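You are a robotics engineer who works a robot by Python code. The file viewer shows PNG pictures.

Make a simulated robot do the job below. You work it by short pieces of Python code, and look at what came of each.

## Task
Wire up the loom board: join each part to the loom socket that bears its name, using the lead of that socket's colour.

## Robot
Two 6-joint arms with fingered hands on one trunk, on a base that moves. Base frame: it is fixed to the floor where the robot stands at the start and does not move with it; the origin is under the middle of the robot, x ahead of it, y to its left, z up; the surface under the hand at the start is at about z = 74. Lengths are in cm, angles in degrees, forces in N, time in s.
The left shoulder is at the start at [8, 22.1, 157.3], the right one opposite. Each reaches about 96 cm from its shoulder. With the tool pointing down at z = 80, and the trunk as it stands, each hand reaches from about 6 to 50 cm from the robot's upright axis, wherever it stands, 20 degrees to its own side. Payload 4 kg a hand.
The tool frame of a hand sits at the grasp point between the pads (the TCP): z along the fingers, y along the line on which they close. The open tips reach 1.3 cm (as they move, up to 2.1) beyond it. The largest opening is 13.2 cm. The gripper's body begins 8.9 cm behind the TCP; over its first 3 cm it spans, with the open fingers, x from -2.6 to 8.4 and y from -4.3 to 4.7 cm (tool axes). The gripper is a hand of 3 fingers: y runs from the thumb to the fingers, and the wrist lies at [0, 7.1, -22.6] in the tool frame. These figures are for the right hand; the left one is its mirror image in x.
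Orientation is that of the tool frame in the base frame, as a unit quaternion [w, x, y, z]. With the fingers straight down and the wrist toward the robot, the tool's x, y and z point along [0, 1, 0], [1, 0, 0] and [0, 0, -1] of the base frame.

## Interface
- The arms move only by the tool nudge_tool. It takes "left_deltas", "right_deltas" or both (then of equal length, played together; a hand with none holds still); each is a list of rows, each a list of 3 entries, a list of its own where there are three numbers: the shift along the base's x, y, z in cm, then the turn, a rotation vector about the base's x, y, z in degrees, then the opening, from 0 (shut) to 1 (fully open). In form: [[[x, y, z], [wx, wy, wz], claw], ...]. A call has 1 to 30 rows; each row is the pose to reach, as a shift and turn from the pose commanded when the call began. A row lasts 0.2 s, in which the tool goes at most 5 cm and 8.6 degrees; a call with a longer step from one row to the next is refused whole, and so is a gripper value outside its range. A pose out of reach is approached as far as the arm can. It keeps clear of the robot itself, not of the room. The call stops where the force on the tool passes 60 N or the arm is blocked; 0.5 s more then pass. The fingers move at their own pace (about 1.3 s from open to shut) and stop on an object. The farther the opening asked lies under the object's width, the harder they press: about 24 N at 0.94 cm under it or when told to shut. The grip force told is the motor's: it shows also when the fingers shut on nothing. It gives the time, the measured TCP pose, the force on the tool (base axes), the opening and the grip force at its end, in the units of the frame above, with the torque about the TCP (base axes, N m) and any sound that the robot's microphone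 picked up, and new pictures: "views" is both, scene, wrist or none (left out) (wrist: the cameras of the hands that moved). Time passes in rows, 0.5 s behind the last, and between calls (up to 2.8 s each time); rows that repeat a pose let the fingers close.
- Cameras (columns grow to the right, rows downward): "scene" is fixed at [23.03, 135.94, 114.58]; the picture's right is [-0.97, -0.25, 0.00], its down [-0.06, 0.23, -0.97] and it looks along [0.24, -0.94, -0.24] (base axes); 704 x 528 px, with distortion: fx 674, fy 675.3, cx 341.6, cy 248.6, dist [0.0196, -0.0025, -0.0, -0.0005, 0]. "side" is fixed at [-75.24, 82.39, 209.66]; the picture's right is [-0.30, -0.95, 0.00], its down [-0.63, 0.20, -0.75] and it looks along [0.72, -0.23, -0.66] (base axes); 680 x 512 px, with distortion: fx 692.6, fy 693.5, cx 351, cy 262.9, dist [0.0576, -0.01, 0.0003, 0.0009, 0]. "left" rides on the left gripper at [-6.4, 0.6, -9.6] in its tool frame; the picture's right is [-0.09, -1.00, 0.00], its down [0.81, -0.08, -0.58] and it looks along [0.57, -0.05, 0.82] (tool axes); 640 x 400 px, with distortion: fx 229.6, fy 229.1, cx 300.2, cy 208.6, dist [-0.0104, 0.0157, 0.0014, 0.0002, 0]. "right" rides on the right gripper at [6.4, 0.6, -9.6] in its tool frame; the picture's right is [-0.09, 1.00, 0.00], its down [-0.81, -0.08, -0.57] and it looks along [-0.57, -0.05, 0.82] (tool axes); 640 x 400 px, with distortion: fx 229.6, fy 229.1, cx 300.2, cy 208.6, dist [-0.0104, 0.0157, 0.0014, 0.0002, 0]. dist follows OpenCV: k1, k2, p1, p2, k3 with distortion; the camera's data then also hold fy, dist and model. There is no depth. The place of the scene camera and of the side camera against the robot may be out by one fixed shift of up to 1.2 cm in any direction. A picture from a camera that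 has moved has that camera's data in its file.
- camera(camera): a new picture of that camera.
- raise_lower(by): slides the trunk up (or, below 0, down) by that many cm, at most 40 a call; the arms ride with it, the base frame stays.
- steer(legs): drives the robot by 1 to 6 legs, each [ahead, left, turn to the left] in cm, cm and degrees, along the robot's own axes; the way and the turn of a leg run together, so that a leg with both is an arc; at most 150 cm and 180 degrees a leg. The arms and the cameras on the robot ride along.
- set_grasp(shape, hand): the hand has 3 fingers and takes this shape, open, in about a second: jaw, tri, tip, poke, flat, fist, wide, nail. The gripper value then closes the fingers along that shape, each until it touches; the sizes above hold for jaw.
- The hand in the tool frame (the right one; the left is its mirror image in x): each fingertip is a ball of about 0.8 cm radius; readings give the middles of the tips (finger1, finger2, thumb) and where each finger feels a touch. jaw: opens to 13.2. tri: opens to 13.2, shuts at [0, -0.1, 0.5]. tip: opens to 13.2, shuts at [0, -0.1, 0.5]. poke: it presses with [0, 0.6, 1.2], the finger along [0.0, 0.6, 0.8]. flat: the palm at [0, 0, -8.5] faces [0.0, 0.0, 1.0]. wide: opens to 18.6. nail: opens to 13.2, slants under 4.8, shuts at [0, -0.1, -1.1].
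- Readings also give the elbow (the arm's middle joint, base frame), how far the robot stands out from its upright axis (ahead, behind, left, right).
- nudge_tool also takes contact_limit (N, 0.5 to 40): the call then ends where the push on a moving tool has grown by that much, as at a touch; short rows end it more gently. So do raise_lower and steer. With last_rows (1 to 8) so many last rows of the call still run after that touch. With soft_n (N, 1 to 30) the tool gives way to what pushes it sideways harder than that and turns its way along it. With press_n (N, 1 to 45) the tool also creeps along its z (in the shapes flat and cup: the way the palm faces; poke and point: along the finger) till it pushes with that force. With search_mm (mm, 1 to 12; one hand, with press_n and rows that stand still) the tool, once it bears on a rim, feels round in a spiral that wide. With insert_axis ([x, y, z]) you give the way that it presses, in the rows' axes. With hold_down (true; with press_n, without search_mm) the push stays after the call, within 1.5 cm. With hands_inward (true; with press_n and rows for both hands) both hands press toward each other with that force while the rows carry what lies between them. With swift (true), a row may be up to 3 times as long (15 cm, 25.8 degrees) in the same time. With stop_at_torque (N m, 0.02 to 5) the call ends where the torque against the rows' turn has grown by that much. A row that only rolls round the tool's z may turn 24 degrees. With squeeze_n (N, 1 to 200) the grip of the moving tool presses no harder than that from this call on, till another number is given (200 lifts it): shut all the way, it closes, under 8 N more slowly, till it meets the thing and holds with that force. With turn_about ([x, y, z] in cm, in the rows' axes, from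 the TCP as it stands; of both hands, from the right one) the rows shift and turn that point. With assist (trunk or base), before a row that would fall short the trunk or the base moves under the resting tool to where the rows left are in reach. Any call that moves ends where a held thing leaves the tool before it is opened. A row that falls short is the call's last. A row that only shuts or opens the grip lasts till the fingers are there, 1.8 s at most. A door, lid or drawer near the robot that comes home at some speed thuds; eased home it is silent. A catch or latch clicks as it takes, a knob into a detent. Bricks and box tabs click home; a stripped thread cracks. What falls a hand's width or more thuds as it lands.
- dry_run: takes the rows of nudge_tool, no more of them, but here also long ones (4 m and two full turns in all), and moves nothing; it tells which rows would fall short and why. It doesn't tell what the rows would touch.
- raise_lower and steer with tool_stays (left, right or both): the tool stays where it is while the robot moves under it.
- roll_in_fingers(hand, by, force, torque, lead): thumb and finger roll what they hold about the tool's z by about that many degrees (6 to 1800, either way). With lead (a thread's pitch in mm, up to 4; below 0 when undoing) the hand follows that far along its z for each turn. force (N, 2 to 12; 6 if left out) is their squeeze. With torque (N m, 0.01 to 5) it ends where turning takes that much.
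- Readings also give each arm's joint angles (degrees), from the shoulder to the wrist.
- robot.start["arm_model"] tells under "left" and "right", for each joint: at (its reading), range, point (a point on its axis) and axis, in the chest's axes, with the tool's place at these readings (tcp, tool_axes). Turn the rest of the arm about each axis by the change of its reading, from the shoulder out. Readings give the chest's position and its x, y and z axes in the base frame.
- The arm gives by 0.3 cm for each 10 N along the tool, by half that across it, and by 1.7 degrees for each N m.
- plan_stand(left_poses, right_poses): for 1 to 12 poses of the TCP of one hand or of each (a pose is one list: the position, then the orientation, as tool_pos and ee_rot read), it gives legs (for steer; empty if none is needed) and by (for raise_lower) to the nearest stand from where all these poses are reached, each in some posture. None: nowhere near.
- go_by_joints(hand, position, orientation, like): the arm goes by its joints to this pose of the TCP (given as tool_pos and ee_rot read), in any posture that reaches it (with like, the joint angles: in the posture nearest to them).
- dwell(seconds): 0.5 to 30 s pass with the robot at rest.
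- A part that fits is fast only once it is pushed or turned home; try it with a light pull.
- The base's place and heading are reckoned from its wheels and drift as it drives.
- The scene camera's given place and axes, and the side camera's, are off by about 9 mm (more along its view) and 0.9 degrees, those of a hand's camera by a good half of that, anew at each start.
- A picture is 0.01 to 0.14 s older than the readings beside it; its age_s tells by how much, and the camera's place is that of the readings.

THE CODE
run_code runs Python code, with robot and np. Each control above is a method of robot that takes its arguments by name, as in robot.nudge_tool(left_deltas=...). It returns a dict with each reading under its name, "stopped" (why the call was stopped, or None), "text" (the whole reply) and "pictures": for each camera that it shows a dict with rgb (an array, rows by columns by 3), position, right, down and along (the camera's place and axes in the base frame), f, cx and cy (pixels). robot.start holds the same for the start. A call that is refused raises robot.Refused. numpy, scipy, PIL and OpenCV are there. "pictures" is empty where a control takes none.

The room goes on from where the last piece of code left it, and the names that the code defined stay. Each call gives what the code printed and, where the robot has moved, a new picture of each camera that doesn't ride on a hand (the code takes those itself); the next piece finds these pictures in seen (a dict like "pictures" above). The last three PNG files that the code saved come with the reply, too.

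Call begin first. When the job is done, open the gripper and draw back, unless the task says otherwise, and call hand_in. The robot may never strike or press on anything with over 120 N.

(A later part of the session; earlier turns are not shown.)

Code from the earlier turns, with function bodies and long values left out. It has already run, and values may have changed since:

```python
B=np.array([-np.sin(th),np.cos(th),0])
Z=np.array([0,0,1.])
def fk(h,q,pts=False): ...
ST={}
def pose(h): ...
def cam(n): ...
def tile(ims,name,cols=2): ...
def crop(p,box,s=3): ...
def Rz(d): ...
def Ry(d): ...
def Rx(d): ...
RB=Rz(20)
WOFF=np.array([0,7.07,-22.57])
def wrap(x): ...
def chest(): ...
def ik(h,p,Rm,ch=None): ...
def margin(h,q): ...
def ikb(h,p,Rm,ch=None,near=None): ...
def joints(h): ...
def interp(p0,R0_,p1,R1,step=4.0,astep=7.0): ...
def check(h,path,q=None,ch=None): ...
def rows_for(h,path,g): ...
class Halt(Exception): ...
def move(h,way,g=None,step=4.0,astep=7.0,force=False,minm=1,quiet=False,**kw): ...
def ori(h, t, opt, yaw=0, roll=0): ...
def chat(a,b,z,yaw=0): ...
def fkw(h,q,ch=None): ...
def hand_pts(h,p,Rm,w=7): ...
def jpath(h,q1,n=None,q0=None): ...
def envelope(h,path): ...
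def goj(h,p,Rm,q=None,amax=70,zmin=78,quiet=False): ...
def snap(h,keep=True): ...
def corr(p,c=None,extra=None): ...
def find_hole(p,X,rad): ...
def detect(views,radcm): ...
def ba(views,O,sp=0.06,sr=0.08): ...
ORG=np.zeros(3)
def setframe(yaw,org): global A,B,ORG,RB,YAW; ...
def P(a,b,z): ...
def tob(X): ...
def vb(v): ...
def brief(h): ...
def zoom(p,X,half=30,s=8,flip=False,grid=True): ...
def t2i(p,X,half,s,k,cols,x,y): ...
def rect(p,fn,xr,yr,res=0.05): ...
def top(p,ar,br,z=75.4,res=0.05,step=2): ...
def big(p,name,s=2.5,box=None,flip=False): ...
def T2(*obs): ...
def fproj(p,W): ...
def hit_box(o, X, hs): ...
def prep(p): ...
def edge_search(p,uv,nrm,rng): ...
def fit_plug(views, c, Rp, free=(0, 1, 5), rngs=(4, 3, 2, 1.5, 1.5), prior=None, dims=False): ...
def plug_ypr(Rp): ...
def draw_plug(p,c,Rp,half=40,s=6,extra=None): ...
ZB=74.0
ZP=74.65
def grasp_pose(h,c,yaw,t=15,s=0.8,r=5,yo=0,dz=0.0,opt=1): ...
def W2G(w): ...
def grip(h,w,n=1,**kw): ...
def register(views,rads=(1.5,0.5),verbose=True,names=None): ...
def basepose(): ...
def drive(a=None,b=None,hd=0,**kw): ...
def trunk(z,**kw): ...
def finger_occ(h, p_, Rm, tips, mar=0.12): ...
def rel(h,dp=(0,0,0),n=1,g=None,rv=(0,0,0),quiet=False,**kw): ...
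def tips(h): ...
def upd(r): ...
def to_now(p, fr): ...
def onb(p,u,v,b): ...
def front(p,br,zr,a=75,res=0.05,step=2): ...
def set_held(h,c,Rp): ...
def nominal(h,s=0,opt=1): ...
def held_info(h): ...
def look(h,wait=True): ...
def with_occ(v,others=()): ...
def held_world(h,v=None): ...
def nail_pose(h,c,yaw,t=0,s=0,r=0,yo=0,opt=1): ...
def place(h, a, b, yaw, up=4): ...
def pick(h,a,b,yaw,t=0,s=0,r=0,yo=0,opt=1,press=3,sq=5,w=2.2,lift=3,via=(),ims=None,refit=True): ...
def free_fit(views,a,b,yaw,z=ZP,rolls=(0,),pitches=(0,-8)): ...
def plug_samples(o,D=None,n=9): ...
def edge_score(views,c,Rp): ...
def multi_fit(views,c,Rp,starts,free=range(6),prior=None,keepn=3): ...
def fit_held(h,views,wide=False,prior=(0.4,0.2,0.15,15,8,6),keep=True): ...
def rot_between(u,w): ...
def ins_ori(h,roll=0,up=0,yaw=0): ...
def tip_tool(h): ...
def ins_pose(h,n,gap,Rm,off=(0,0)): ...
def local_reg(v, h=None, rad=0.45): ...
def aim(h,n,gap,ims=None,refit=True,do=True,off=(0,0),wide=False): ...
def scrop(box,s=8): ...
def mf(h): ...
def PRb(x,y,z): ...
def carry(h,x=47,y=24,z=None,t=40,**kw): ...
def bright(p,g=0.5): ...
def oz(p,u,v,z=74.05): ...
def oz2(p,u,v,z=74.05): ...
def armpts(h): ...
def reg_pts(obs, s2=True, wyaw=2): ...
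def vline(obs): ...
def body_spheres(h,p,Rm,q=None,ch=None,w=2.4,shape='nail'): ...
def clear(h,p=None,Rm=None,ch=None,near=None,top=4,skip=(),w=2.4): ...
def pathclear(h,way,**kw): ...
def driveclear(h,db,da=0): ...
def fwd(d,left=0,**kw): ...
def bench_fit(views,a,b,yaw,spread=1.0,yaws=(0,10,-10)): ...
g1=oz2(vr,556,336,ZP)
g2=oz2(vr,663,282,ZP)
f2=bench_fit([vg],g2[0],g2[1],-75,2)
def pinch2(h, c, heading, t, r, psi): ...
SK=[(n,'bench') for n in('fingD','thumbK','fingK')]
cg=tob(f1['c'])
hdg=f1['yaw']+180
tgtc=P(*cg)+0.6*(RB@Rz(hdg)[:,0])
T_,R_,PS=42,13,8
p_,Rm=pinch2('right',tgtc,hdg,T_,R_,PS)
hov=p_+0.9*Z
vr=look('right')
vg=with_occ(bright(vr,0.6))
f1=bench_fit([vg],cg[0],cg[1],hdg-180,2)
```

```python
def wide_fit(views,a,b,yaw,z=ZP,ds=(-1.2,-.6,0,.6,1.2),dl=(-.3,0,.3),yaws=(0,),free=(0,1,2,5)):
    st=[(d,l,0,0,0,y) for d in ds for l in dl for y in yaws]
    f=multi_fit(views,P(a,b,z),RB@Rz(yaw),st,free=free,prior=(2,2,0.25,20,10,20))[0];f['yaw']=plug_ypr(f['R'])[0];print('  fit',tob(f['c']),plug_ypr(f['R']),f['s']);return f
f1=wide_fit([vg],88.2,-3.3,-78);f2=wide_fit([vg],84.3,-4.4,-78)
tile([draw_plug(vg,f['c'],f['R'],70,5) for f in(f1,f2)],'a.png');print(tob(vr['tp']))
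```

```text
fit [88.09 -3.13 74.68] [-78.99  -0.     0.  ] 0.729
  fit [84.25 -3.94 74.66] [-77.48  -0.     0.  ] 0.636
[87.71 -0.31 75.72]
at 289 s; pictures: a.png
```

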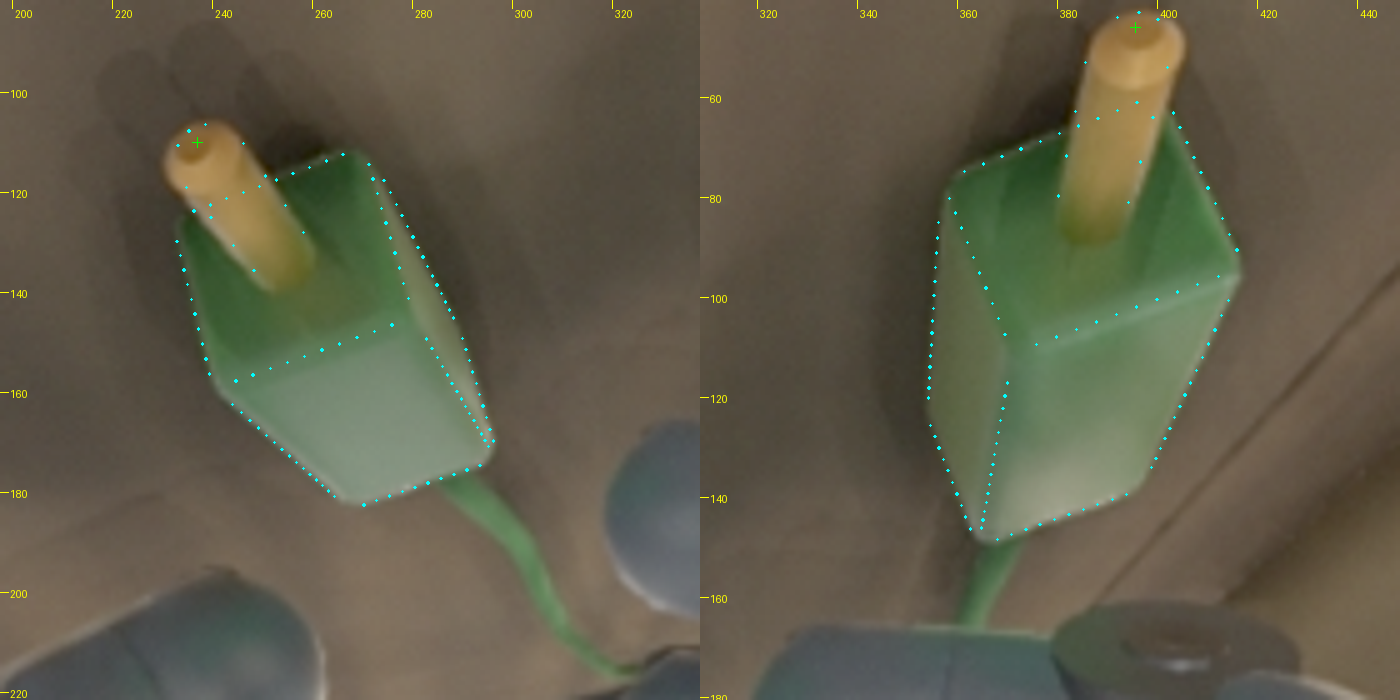

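```python
hdg=f1['yaw']+180;u=RB@Rz(hdg)[:,0];cg=tob(f1['c'])
p_,Rm=pinch2('right',f1['c']+0.3*u,hdg,T_,R_,PS)
off=pose('right')[0]-vr['tp'];off[2]=0;p_=p_+off
print(tob(p_),clear('right',p_+2.2*u,Rm,skip=SK),ikb('right',p_+2.2*u,Rm,near=joints('right')))
move('right',[(p_+2.2*u+0.9*Z,Rm),(p_+2.2*u+0.25*Z,Rm)],step=0.3,astep=2,contact_limit=3);tips('right')
move('right',(p_+0.25*Z,Rm),step=0.3,contact_limit=3);tips('right')
vr=look('right');big(bright(vr,0.7),'a.png',3,(130,40,470,330))
```

```text
closed F,T in plug axes [-0.25  1.22  0.24] [ 0.25 -1.22  0.6 ] open [-0.13  2.04  0.43] [ 0.13 -2.04  0.4 ]
[87.95 -1.87 74.66] [(('wrist', 'board'), 1.0), (('cam', 'bench'), 1.7), (('fore', 'board'), 2.0), (('wrist', 'sill'), 2.0)] (array([  0.63,  74.74,   0.  ,  33.89, -29.25, -73.07, -73.75]), np.float64(19.89450851914785))
right t 290.9 pos [87.57  0.48 74.94] F [-0.11  0.57 -0.2 ] w 2.39 gf 0.1 q [1.0, 74.1, 0.0, 36.0, -28.6, -74.4, -75.2] stopped None
   tips [[1.23, 1.95, -1.11], [-1.17, 1.98, -1.08], [0.07, -2.16, -1.22]] touch None w 2.39 gf 0.1
right t 293.0 pos [87.94 -1.88 74.82] F [ 0.69 -0.46  0.4 ] w 2.39 gf 0.1 q [1.3, 67.0, 0.0, 50.9, -27.7, -80.7, -79.0] stopped None
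   tips [[1.21, 1.96, -1.04], [-1.17, 1.98, -1.08], [0.07, -2.16, -1.22]] touch [[1.81, 3.0, -1.33], None, None] w 2.39 gf 0.1
at 294 s; pictures: scene, side, a.png
```

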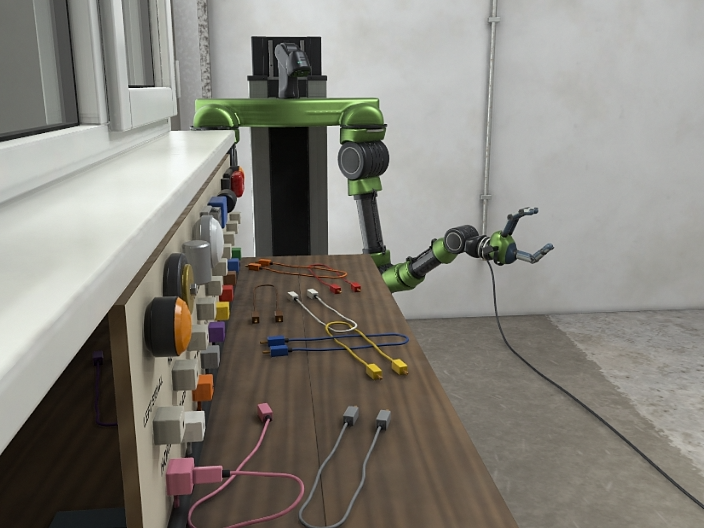

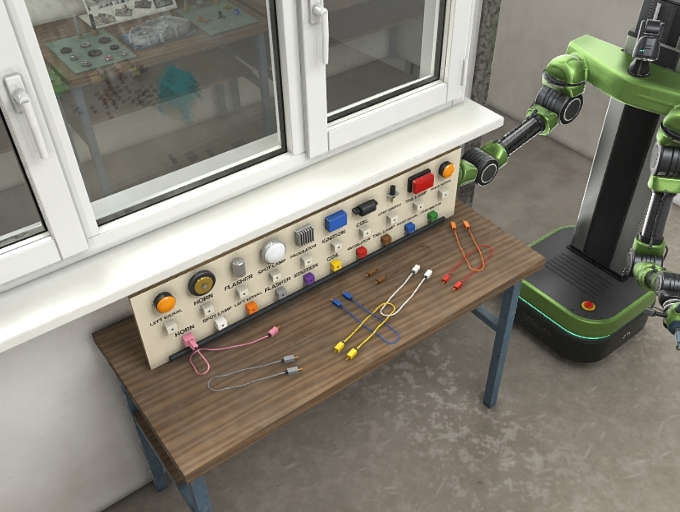

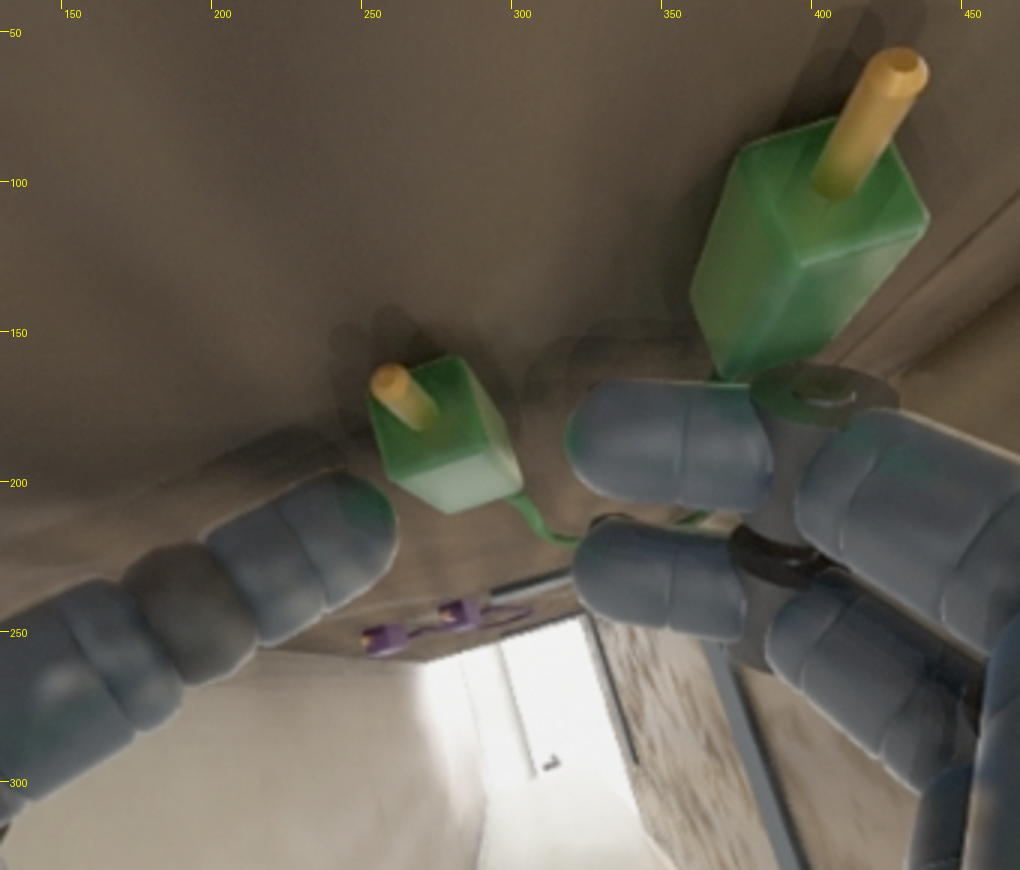

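```python
h='right'
def press_down(h,N=3.5,maxd=1.0,st=0.1):
    for i in range(int(maxd/st)):
        rel(h,(0,0,-st),1,quiet=True);upd(robot.dwell(seconds=0.5))
        if mf(h)[2]>N: break
    print('  down to',tob(pose(h)[0]),mf(h));tips(h)
press_down(h)
grip(h,0,3,squeeze_n=6);brief(h);tips(h)
v1=look(h)
rel(h,(0,0,1.0),4,contact_limit=8);tips(h)
grip(h,0,3,squeeze_n=12);tips(h)
v2=look(h)
tile([big(bright(v,0.7),None,4,(200,110,400,280)) for v in(v1,v2)],'a.png')
```

```text
down to [87.86 -1.89 74.63] [0.43 0.78 3.94]
   tips [[1.23, 1.95, -1.05], [-1.17, 1.98, -1.08], [0.07, -2.16, -1.22]] touch [None, None, [0.45, -1.99, -0.17]] w 2.39 gf 0.0
right t 299.8 pos [87.79 -1.92 74.63] F [-1.22  0.76  4.7 ] w 0.38 gf 6.4 q [1.1, 66.8, 0.0, 50.7, -28.2, -80.6, -78.3] stopped None
   tips [[1.18, 1.51, -0.94], [-1.24, 0.57, -1.19], [0.03, -0.91, -1.31]] touch [[1.31, 0.85, -0.71], None, [0.26, -0.25, -1.12]] w 0.38 gf 6.4
right t 301.8 pos [87.86 -1.85 75.38] F [-0.42 -0.28  0.  ] w 0.37 gf 2.8 q [1.1, 67.5, 0.0, 50.6, -28.2, -81.2, -78.6] stopped None
   tips [[1.24, 1.39, -1.14], [-1.16, 0.66, -1.17], [-0.04, -0.98, -1.18]] touch [[0.89, 0.78, -1.09], None, [0.26, -0.37, -1.15]] w 0.37 gf 2.8
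   tips [[1.24, 1.39, -1.14], [-1.19, 0.64, -1.24], [-0.04, -0.98, -1.18]] touch [[0.93, 0.81, -1.07], None, [0.35, -0.32, -1.06]] w 0.39 gf 5.0
at 303 s; pictures: scene, side, a.png
```

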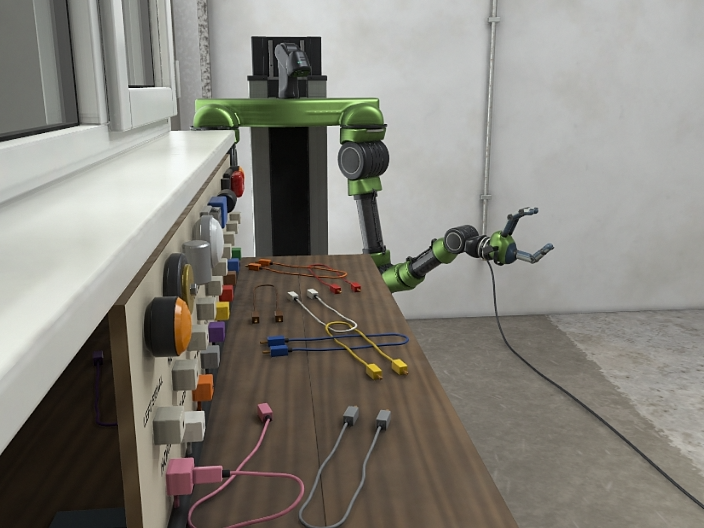

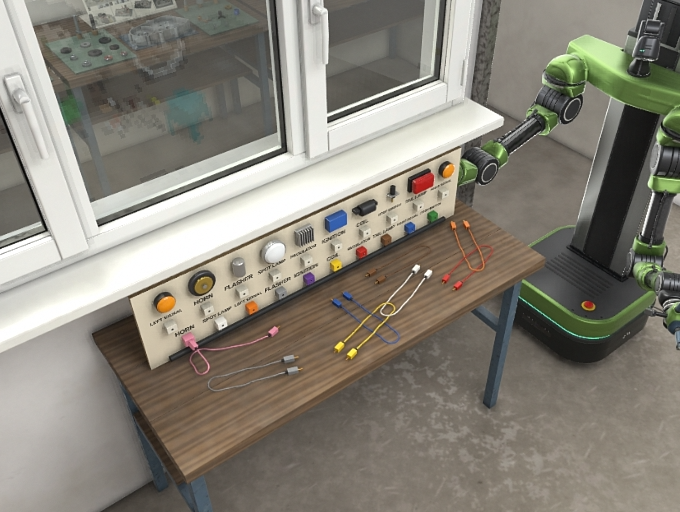

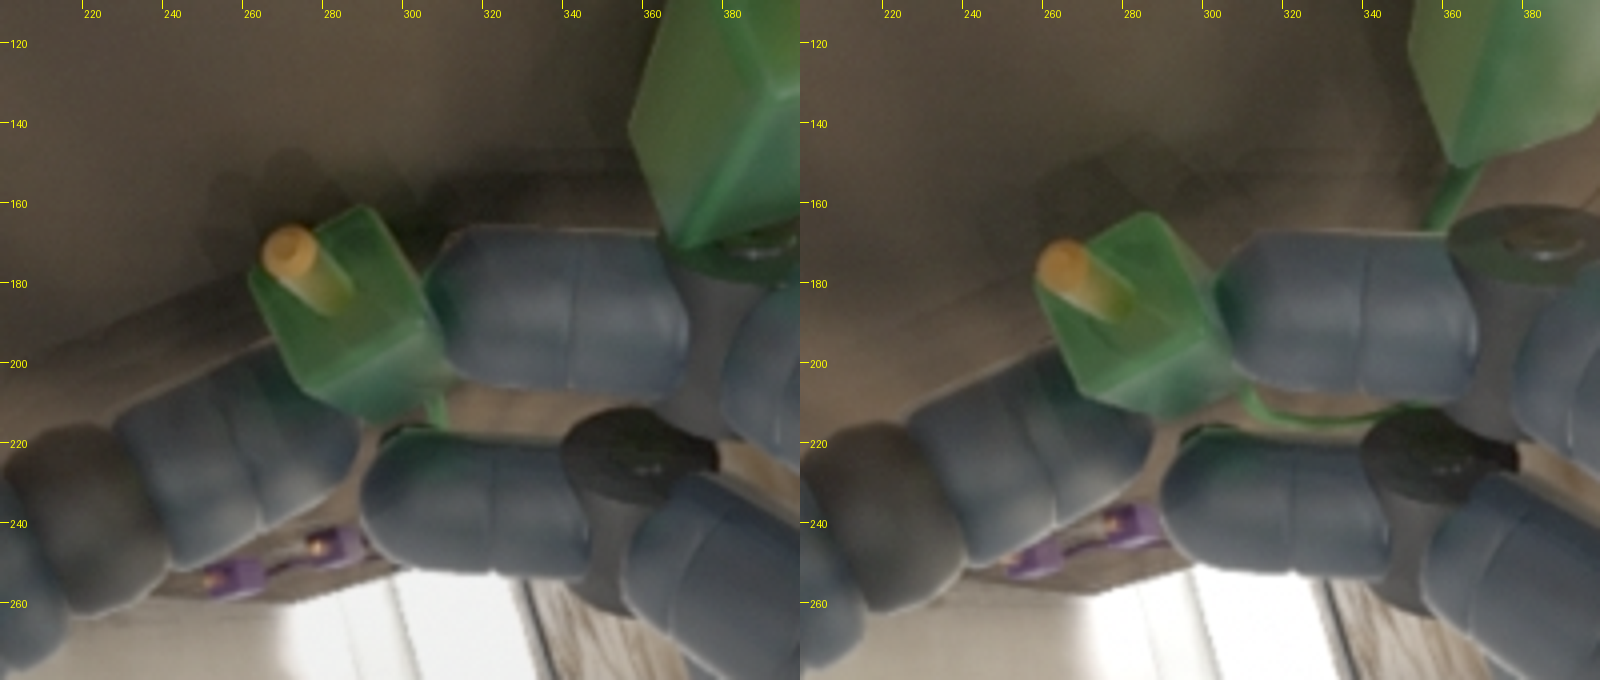

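```python
grip(h,0,8,squeeze_n=16);tips(h)
p0=tob(pose(h)[0])
tg=(P(88.2,p0[1]+2.3,77.2),ori('right',54,1,90,19));print(pathclear(h,[tg],skip=SK))
move(h,tg,step=0.5,astep=2,contact_limit=5);tips(h)
print(driveclear(h,-36))
ims=[big(bright(look(h),0.7),None,2,(100,40,500,330))]
for d in(-12,-12):
    fwd(d);tips(h);ims.append(big(bright(look(h),0.7),None,2,(100,40,500,330)))
tile(ims,'a.png')
```

```text
tips [[1.24, 1.39, -1.14], [-1.23, 0.53, -1.16], [-0.04, -0.86, -1.17]] touch [[0.87, 0.81, -1.06], None, [0.34, -0.31, -1.07]] w 0.27 gf 7.6
[(('wrist', 'board'), 1.4), (('wrist', 'sill'), 1.7), (('cam', 'bench'), 1.7), (('fore', 'board'), 2.3)]
right t 306.8 pos [88.29  0.44 77.27] F [-0.5   0.07 -0.2 ] w 0.27 gf 6.9 q [1.6, 64.9, 0.0, 54.1, -27.3, -75.5, -66.6] stopped None
   tips [[1.24, 1.39, -1.14], [-1.23, 0.53, -1.16], [-0.04, -0.86, -1.17]] touch [[0.92, 0.86, -1.0], None, [0.31, -0.35, -1.15]] w 0.27 gf 6.9
[(('cam', 'bench'), 1.8), (('wrist', 'board'), 1.8), (('thumbK', 'bench'), 2.4), (('wrist', 'sill'), 2.5), (('thumbK', 'wall'), 2.9)]
base [  62.6 -105.1   90.4] None F [ 0.83 -0.94 -0.6 ] {'sh': array([ 84.7, -97.4,  91.4]), 'el': array([ 85.3, -61.6,  79.2]), 'wr': array([ 86.1, -29.5,  92.1]), 'tcp': array([ 88.4, -11.2,  77.3])}
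   tips [[1.24, 1.39, -1.14], [-1.23, 0.53, -1.16], [-0.04, -0.86, -1.17]] touch [[0.82, 0.79, -0.89], None, [0.32, -0.28, -1.02]] w 0.27 gf 7.2
base [  63.  -117.    90.2] None F [-0.47  0.17 -0.1 ] {'sh': array([  85. , -108.9,   91.4]), 'el': array([ 85.6, -73.4,  79.1]), 'wr': array([ 86.1, -41.3,  92. ]), 'tcp': array([ 88.5, -23. ,  77.2])}
   tips [[1.2, 1.29, -1.11], [-1.23, 0.53, -1.16], [0.0, -1.0, -1.25]] touch [[0.81, 0.75, -0.85], None, [0.3, -0.52, -1.11]] w 0.28 gf 7.1
at 314 s; pictures: scene, side, a.png
```

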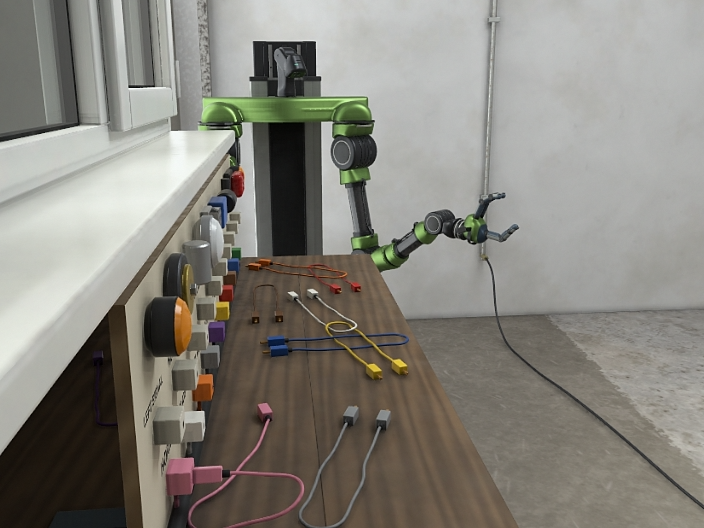

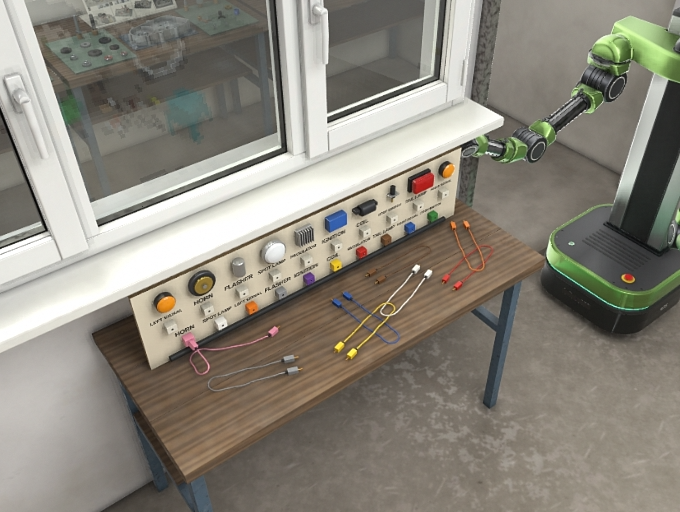

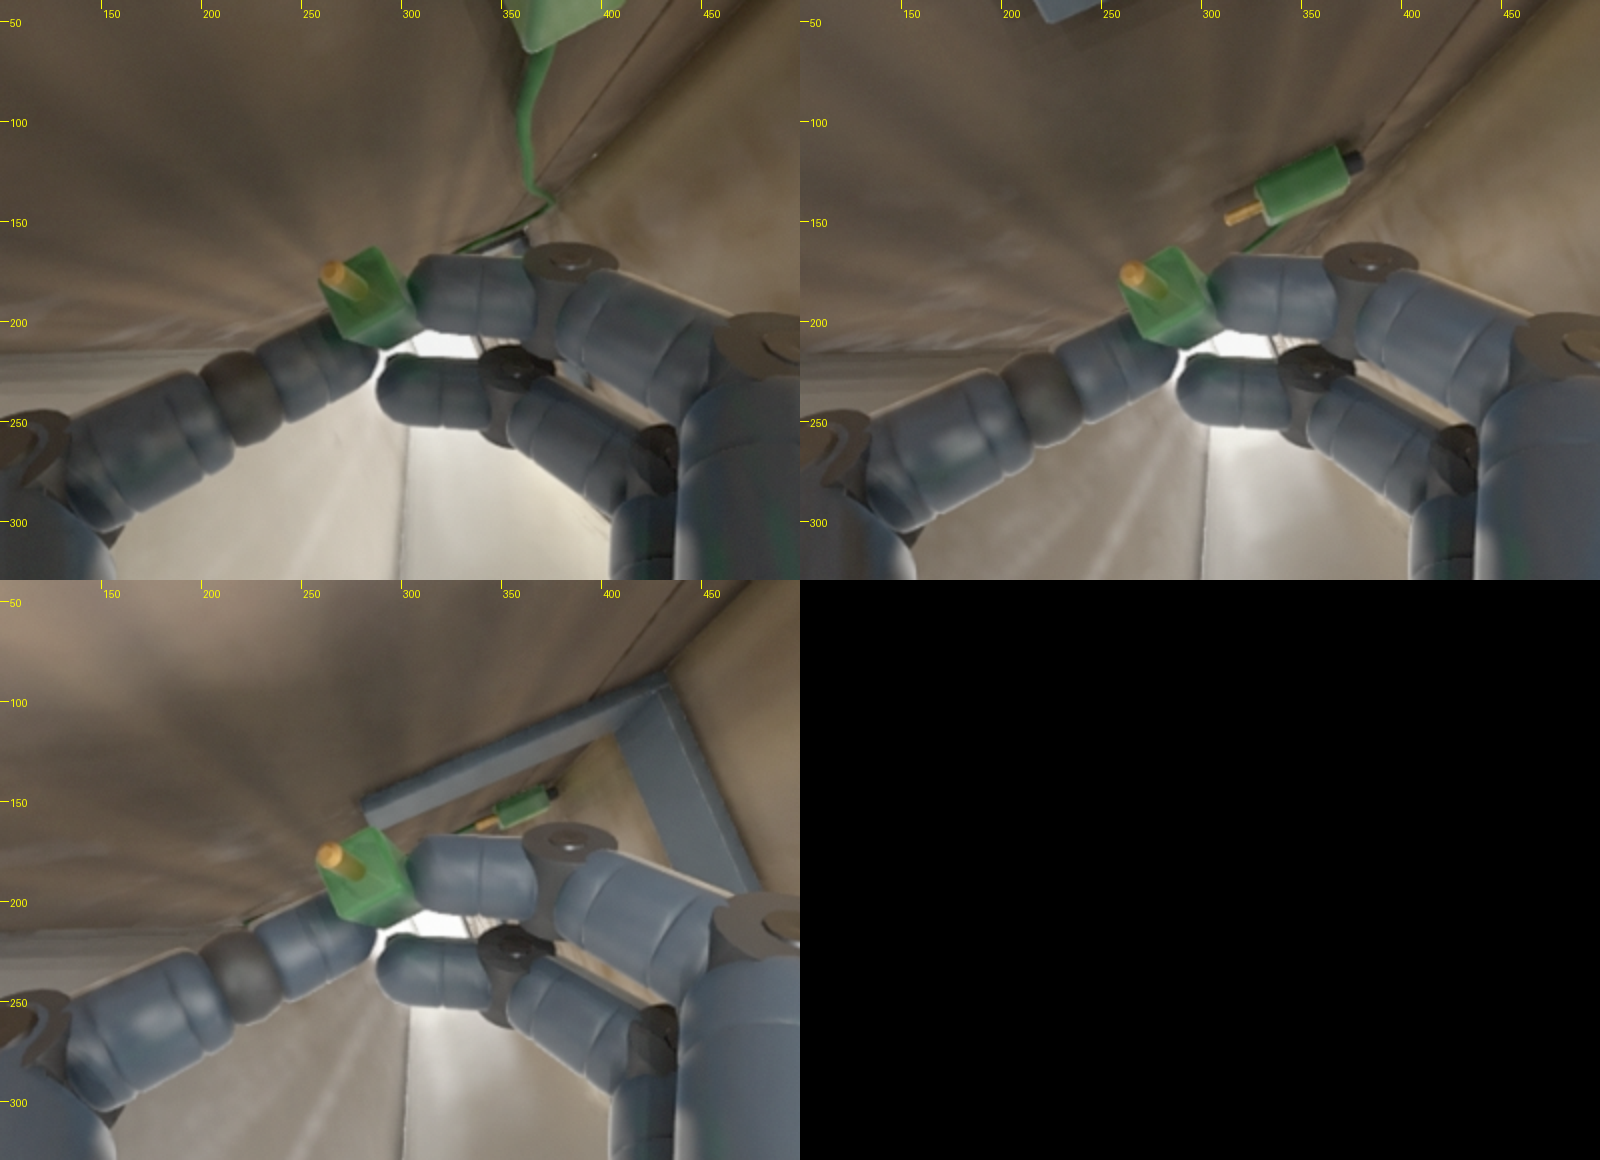

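```python
v=look(h,False);print('bracket',oz(v,280.5,149.5,74.0),oz(v,433,85,74.0))
fwd(-12.5);tips(h)
v=look(h);big(bright(v,0.7),'a.png',2)
```

```text
bracket [ 88.04 -19.14  73.95] [ 77.79 -18.92  73.95]
base [  62.4 -129.2   90.5] None F [ 0.15 -0.48 -0.6 ] {'sh': array([  84.9, -121.1,   91.6]), 'el': array([ 85.8, -85.2,  79. ]), 'wr': array([ 86.1, -53.4,  92.1]), 'tcp': array([ 88.4, -35.1,  77.2])}
   tips [[1.2, 1.29, -1.11], [-1.23, 0.53, -1.16], [0.0, -1.0, -1.25]] touch [[0.82, 0.8, -0.86], None, [0.32, -0.32, -1.11]] w 0.28 gf 7.3
at 318 s; pictures: scene, side, a.png
```

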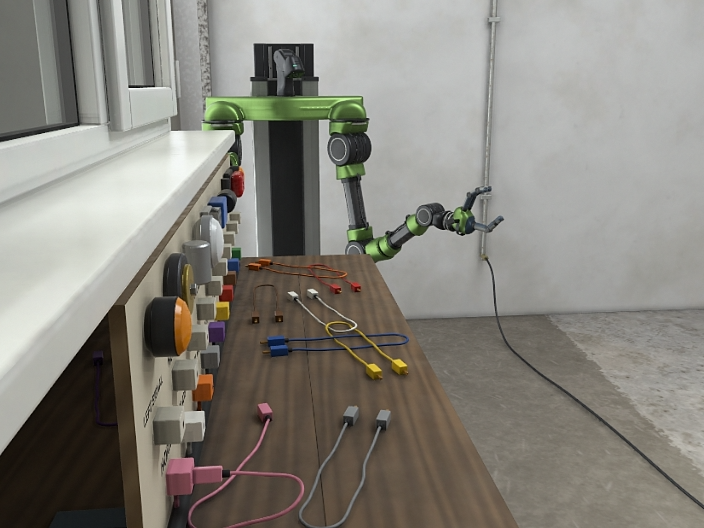

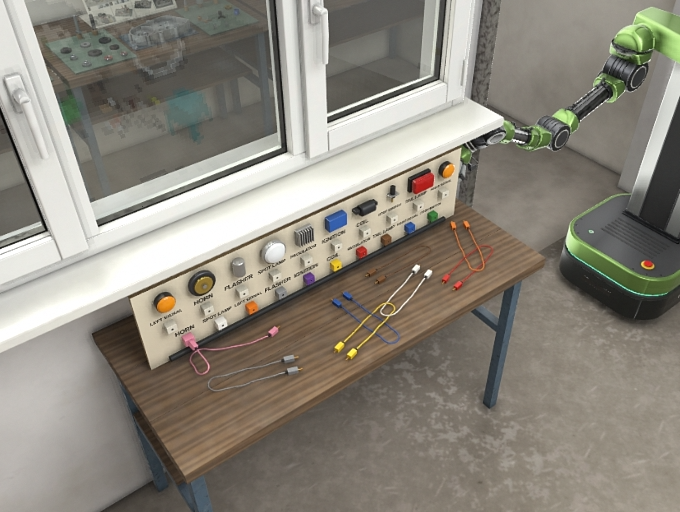

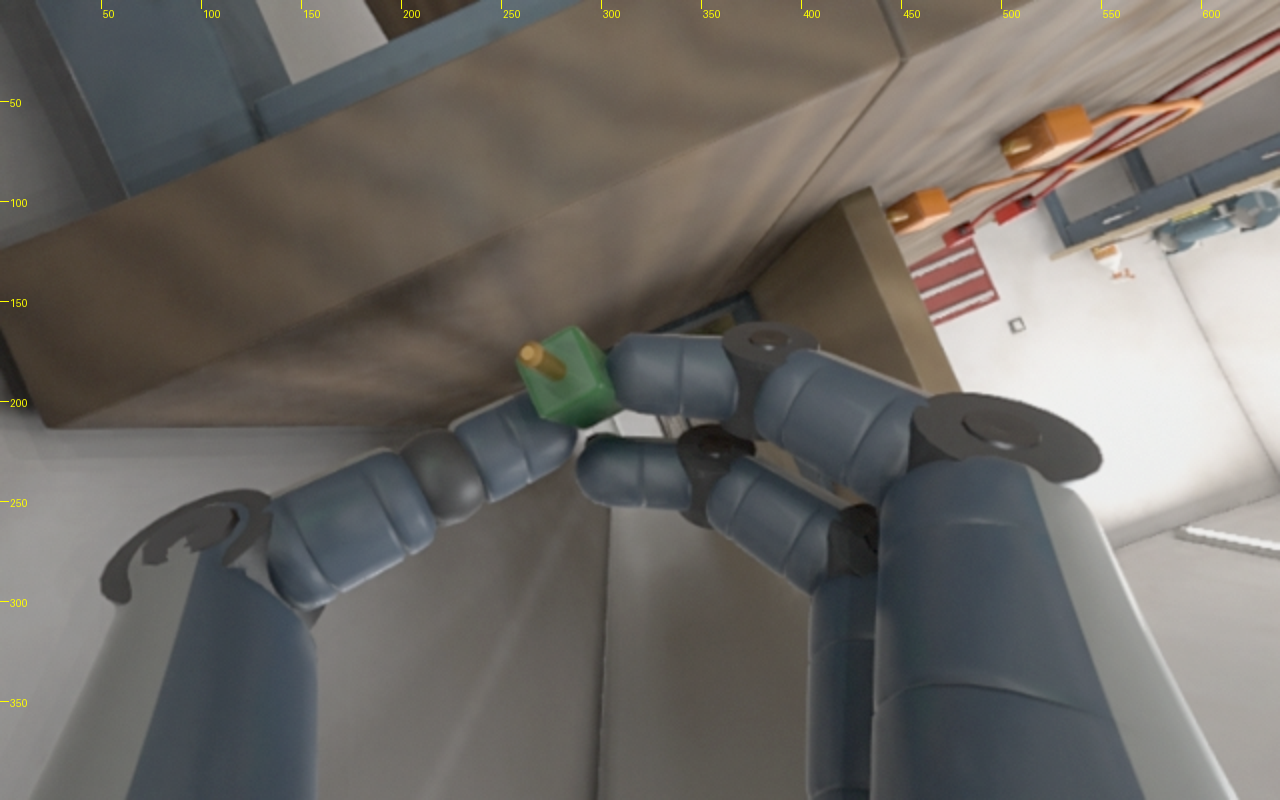

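```python
p0=tob(pose(h)[0]);Rt=pose(h)[1]
way=[(P(86,-35.5,78.5),Rt),(P(76,-36,79),Rz(6)@Rt),(P(65,-36.5,79),Rz(14)@Rt)]
print(pathclear(h,way))
move(h,way,step=1.2,contact_limit=5);tips(h)
print(armpts(h))
trunk(101);print(clear(h))
fwd(0,10);tips(h)
big(cam('side'),'a.png',5,(380,120,620,320))
```

```text
[(('thumbK', 'bench'), 3.1), (('wrist', 'sill'), 3.6), (('thumbK', 'wall'), 4.0), (('fingD', 'bench'), 4.2)]
right t 328.7 pos [ 65.12 -36.34  79.12] F [ 0.24  0.66 -0.6 ] w 0.26 gf 7.1 q [-14.5, 68.5, 0.0, 49.7, -28.9, -75.9, -64.7] stopped None
   tips [[1.12, 1.33, -1.05], [-1.23, 0.53, -1.16], [0.0, -0.77, -1.2]] touch [[0.93, 0.96, -1.09], None, [0.29, -0.29, -1.1]] w 0.26 gf 7.1
{'sh': array([  84.8, -121.1,   91.6]), 'el': array([ 75.5, -85.7,  81.1]), 'wr': array([ 67.3, -54.6,  94. ]), 'tcp': array([ 65.1, -36.3,  79.1])}
[(('neck', 'sill'), 4.4), (('palm', 'sill'), 5.6), (('wrist', 'sill'), 6.3), (('plate', 'sill'), 6.9)]
base [  52.8 -128.9   90.2] None F [ 2.1   0.52 -1.2 ] {'sh': array([  75.1, -121.1,  100.8]), 'el': array([ 65.8, -85.9,  90.3]), 'wr': array([ 57.6, -54.7, 103.2]), 'tcp': array([ 55.5, -36.5,  88.3])}
   tips [[1.24, 1.31, -1.11], [-1.23, 0.53, -1.16], [0.02, -0.96, -1.21]] touch [[0.94, 0.84, -1.18], None, [0.21, -0.39, -1.07]] w 0.23 gf 7.5
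at 334 s; pictures: scene, side, a.png
```

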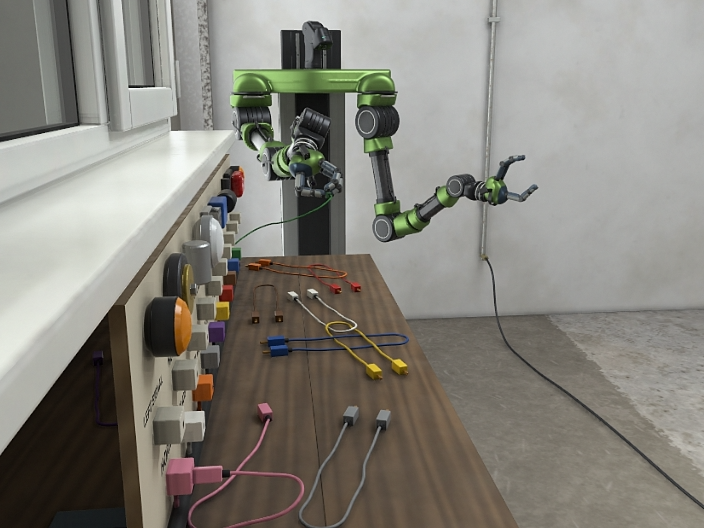

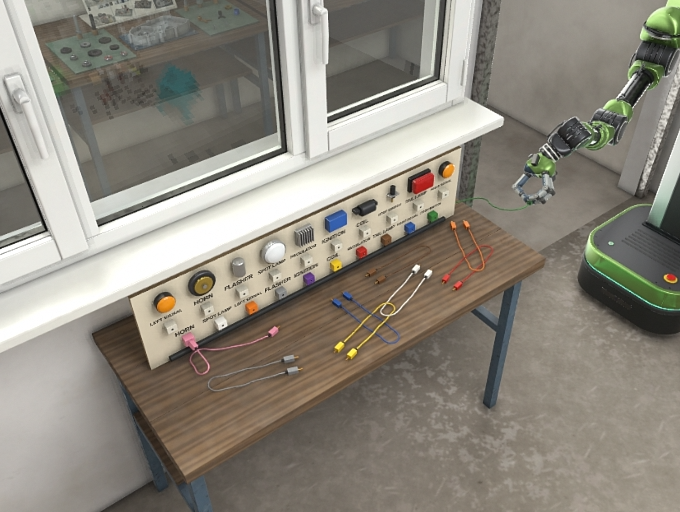

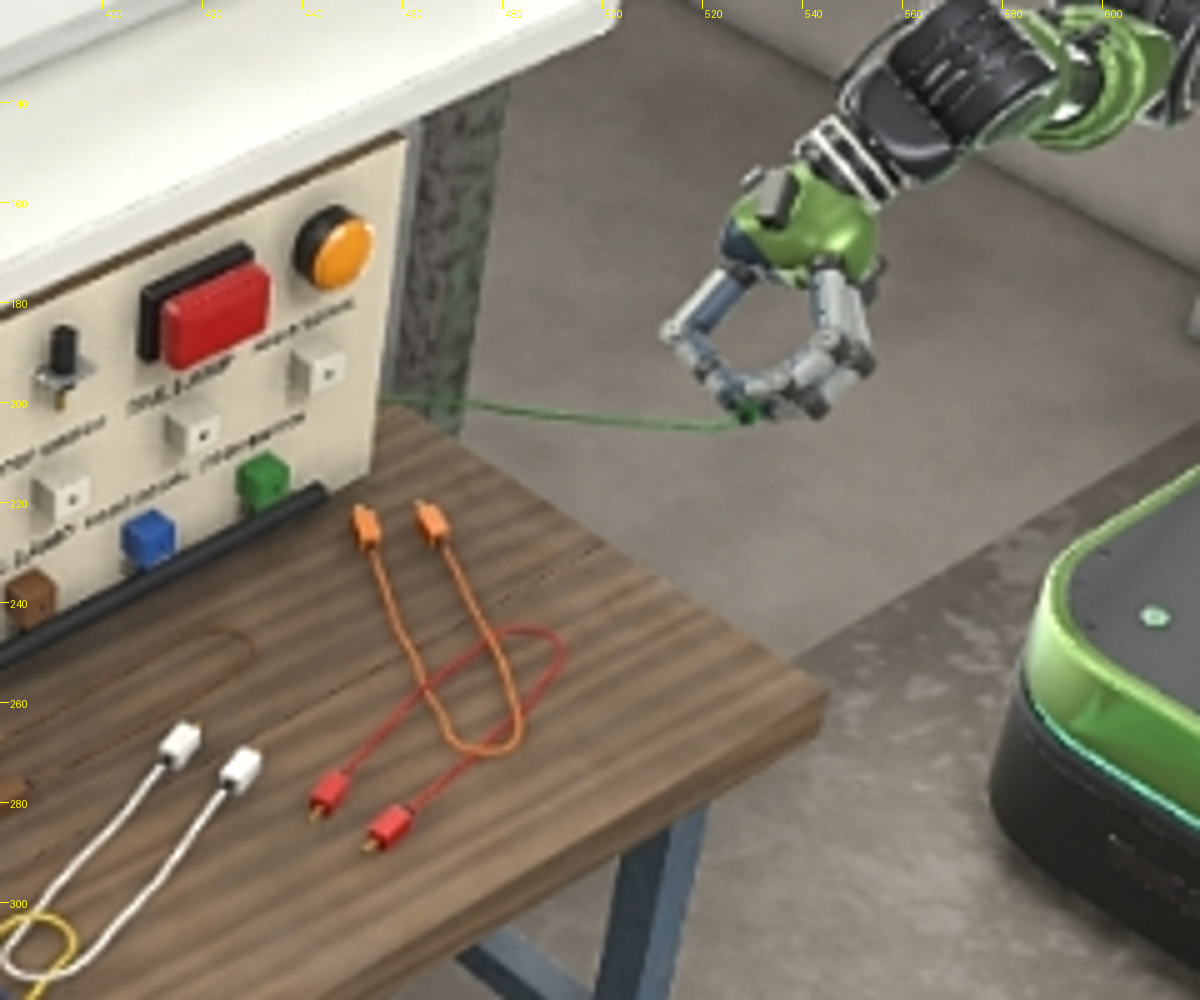

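```python
upd(robot.dwell(seconds=2));print(mf(h))
ims=[]
for i in range(4):
    rel(h,(-1.0,0.3,1.0),3,quiet=True,contact_limit=3);st=ST['stopped'];upd(robot.dwell(seconds=1.0));print(tob(pose(h)[0]),mf(h),st);tips(h)
    if mf(h)[0]>2.0 or st: break
big(cam('side'),'a.png',5,(380,120,620,320))
```

```text
[ 0.11 -0.03 -0.12]
[ 54.71 -36.2   89.32] [ 0.2  -0.12 -0.47] None
   tips [[1.18, 1.44, -1.07], [-1.23, 0.53, -1.16], [0.02, -0.96, -1.21]] touch [[0.95, 0.82, -1.03], None, [0.24, -0.29, -1.09]] w 0.23 gf 7.6
[ 53.53 -35.9   90.35] [ 0.01  0.15 -0.34] None
   tips [[1.18, 1.44, -1.07], [-1.23, 0.53, -1.16], [0.02, -0.96, -1.21]] touch [[0.82, 0.75, -1.06], None, [0.31, -0.32, -1.1]] w 0.23 gf 7.1
[ 52.51 -35.55  91.25] [ 0.04  0.09 -0.6 ] None
   tips [[1.18, 1.44, -1.07], [-1.23, 0.53, -1.16], [0.02, -0.96, -1.21]] touch [[0.98, 0.8, -1.03], None, [0.22, -0.27, -1.02]] w 0.23 gf 6.8
[ 51.39 -35.27  92.28] [ 0.08 -0.18  0.02] None
   tips [[1.24, 1.41, -1.02], [-1.23, 0.53, -1.16], [-0.04, -0.95, -1.28]] touch [[0.88, 0.9, -1.13], None, [0.26, -0.34, -1.12]] w 0.22 gf 7.4
at 345 s; pictures: scene, side, a.png
```

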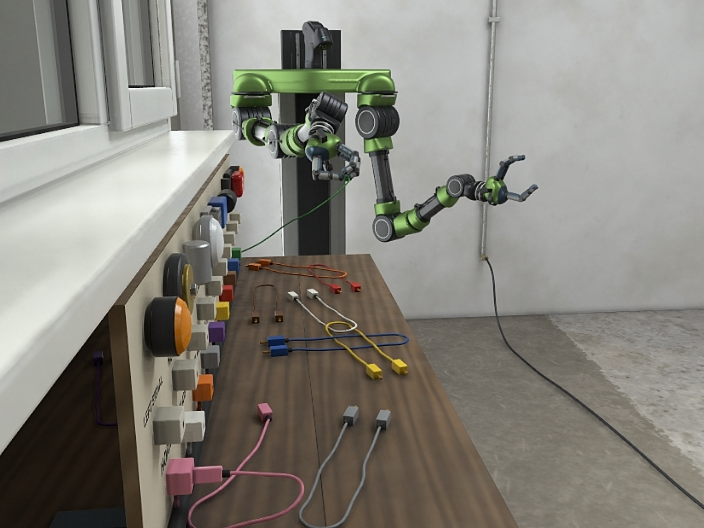

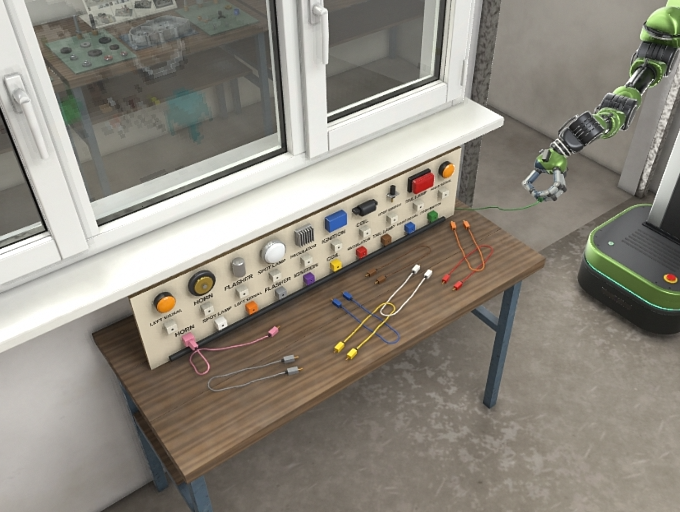

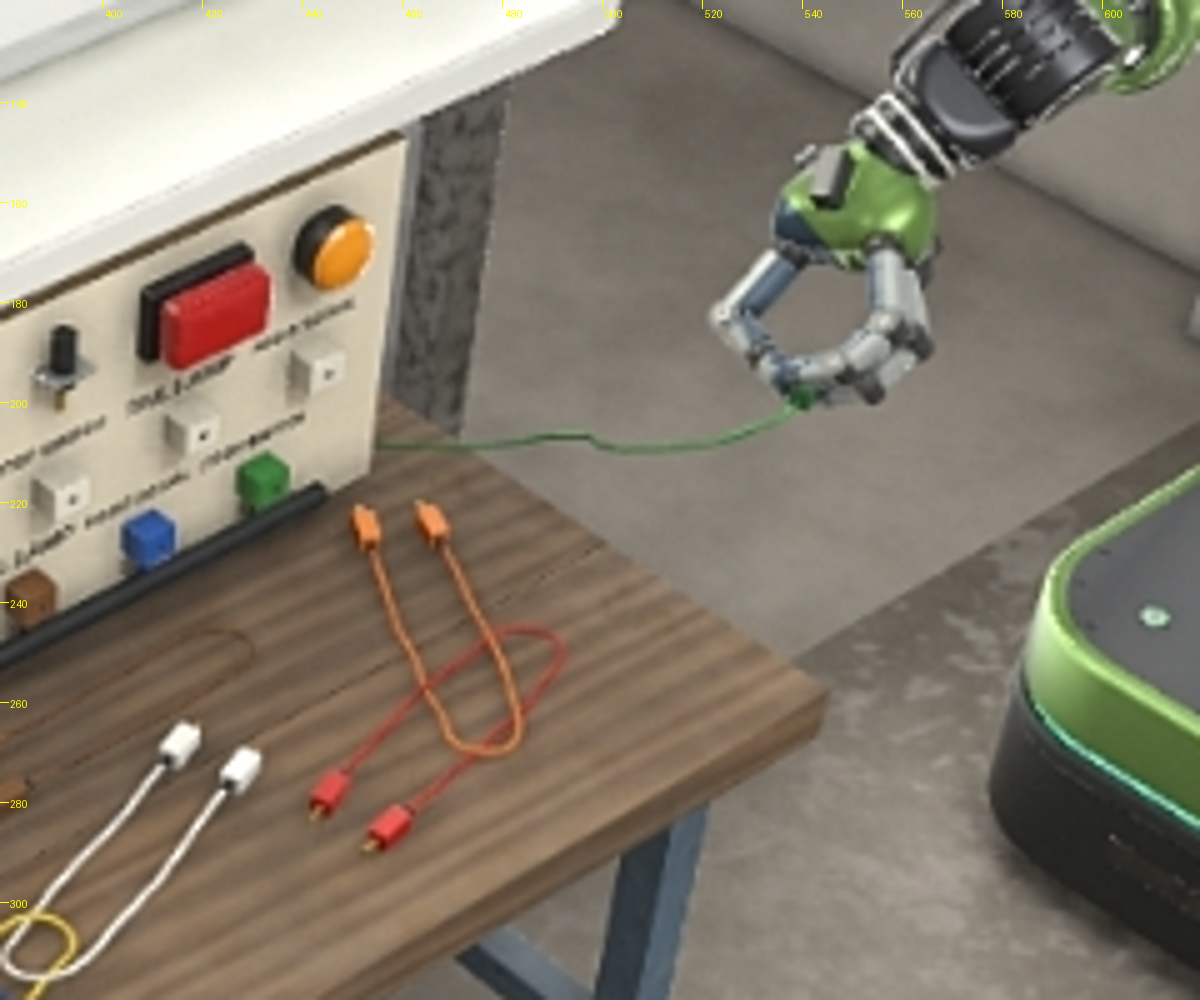

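```python
ims=[]
for i in range(4):
    r=upd(robot.raise_lower(by=6,contact_limit=3));st=r['stopped'];upd(robot.dwell(seconds=1.0));print(tob(pose(h)[0]),mf(h),st,r.get('heard'))
    ims.append(big(cam('side'),None,3,(380,80,620,300)))
    if st or np.linalg.norm(mf(h))>2: break
tips(h);tile(ims,'a.png')
```

```text
[ 51.57 -35.45  98.42] [-0.35 -0.2  -0.03] None None
[ 51.3  -35.18 104.31] [-0.04  0.11 -0.1 ] None None
[ 51.46 -35.25 110.35] [ 0.09 -0.2  -0.11] None None
[ 51.33 -35.32 116.45] [-0.15 -0.19  0.02] None None
   tips [[1.15, 1.3, -0.96], [-1.23, 0.53, -1.16], [0.01, -0.81, -1.15]] touch [[0.92, 0.75, -1.03], None, [0.28, -0.25, -1.01]] w 0.17 gf 7.0
at 367 s; pictures: scene, side, a.png
```

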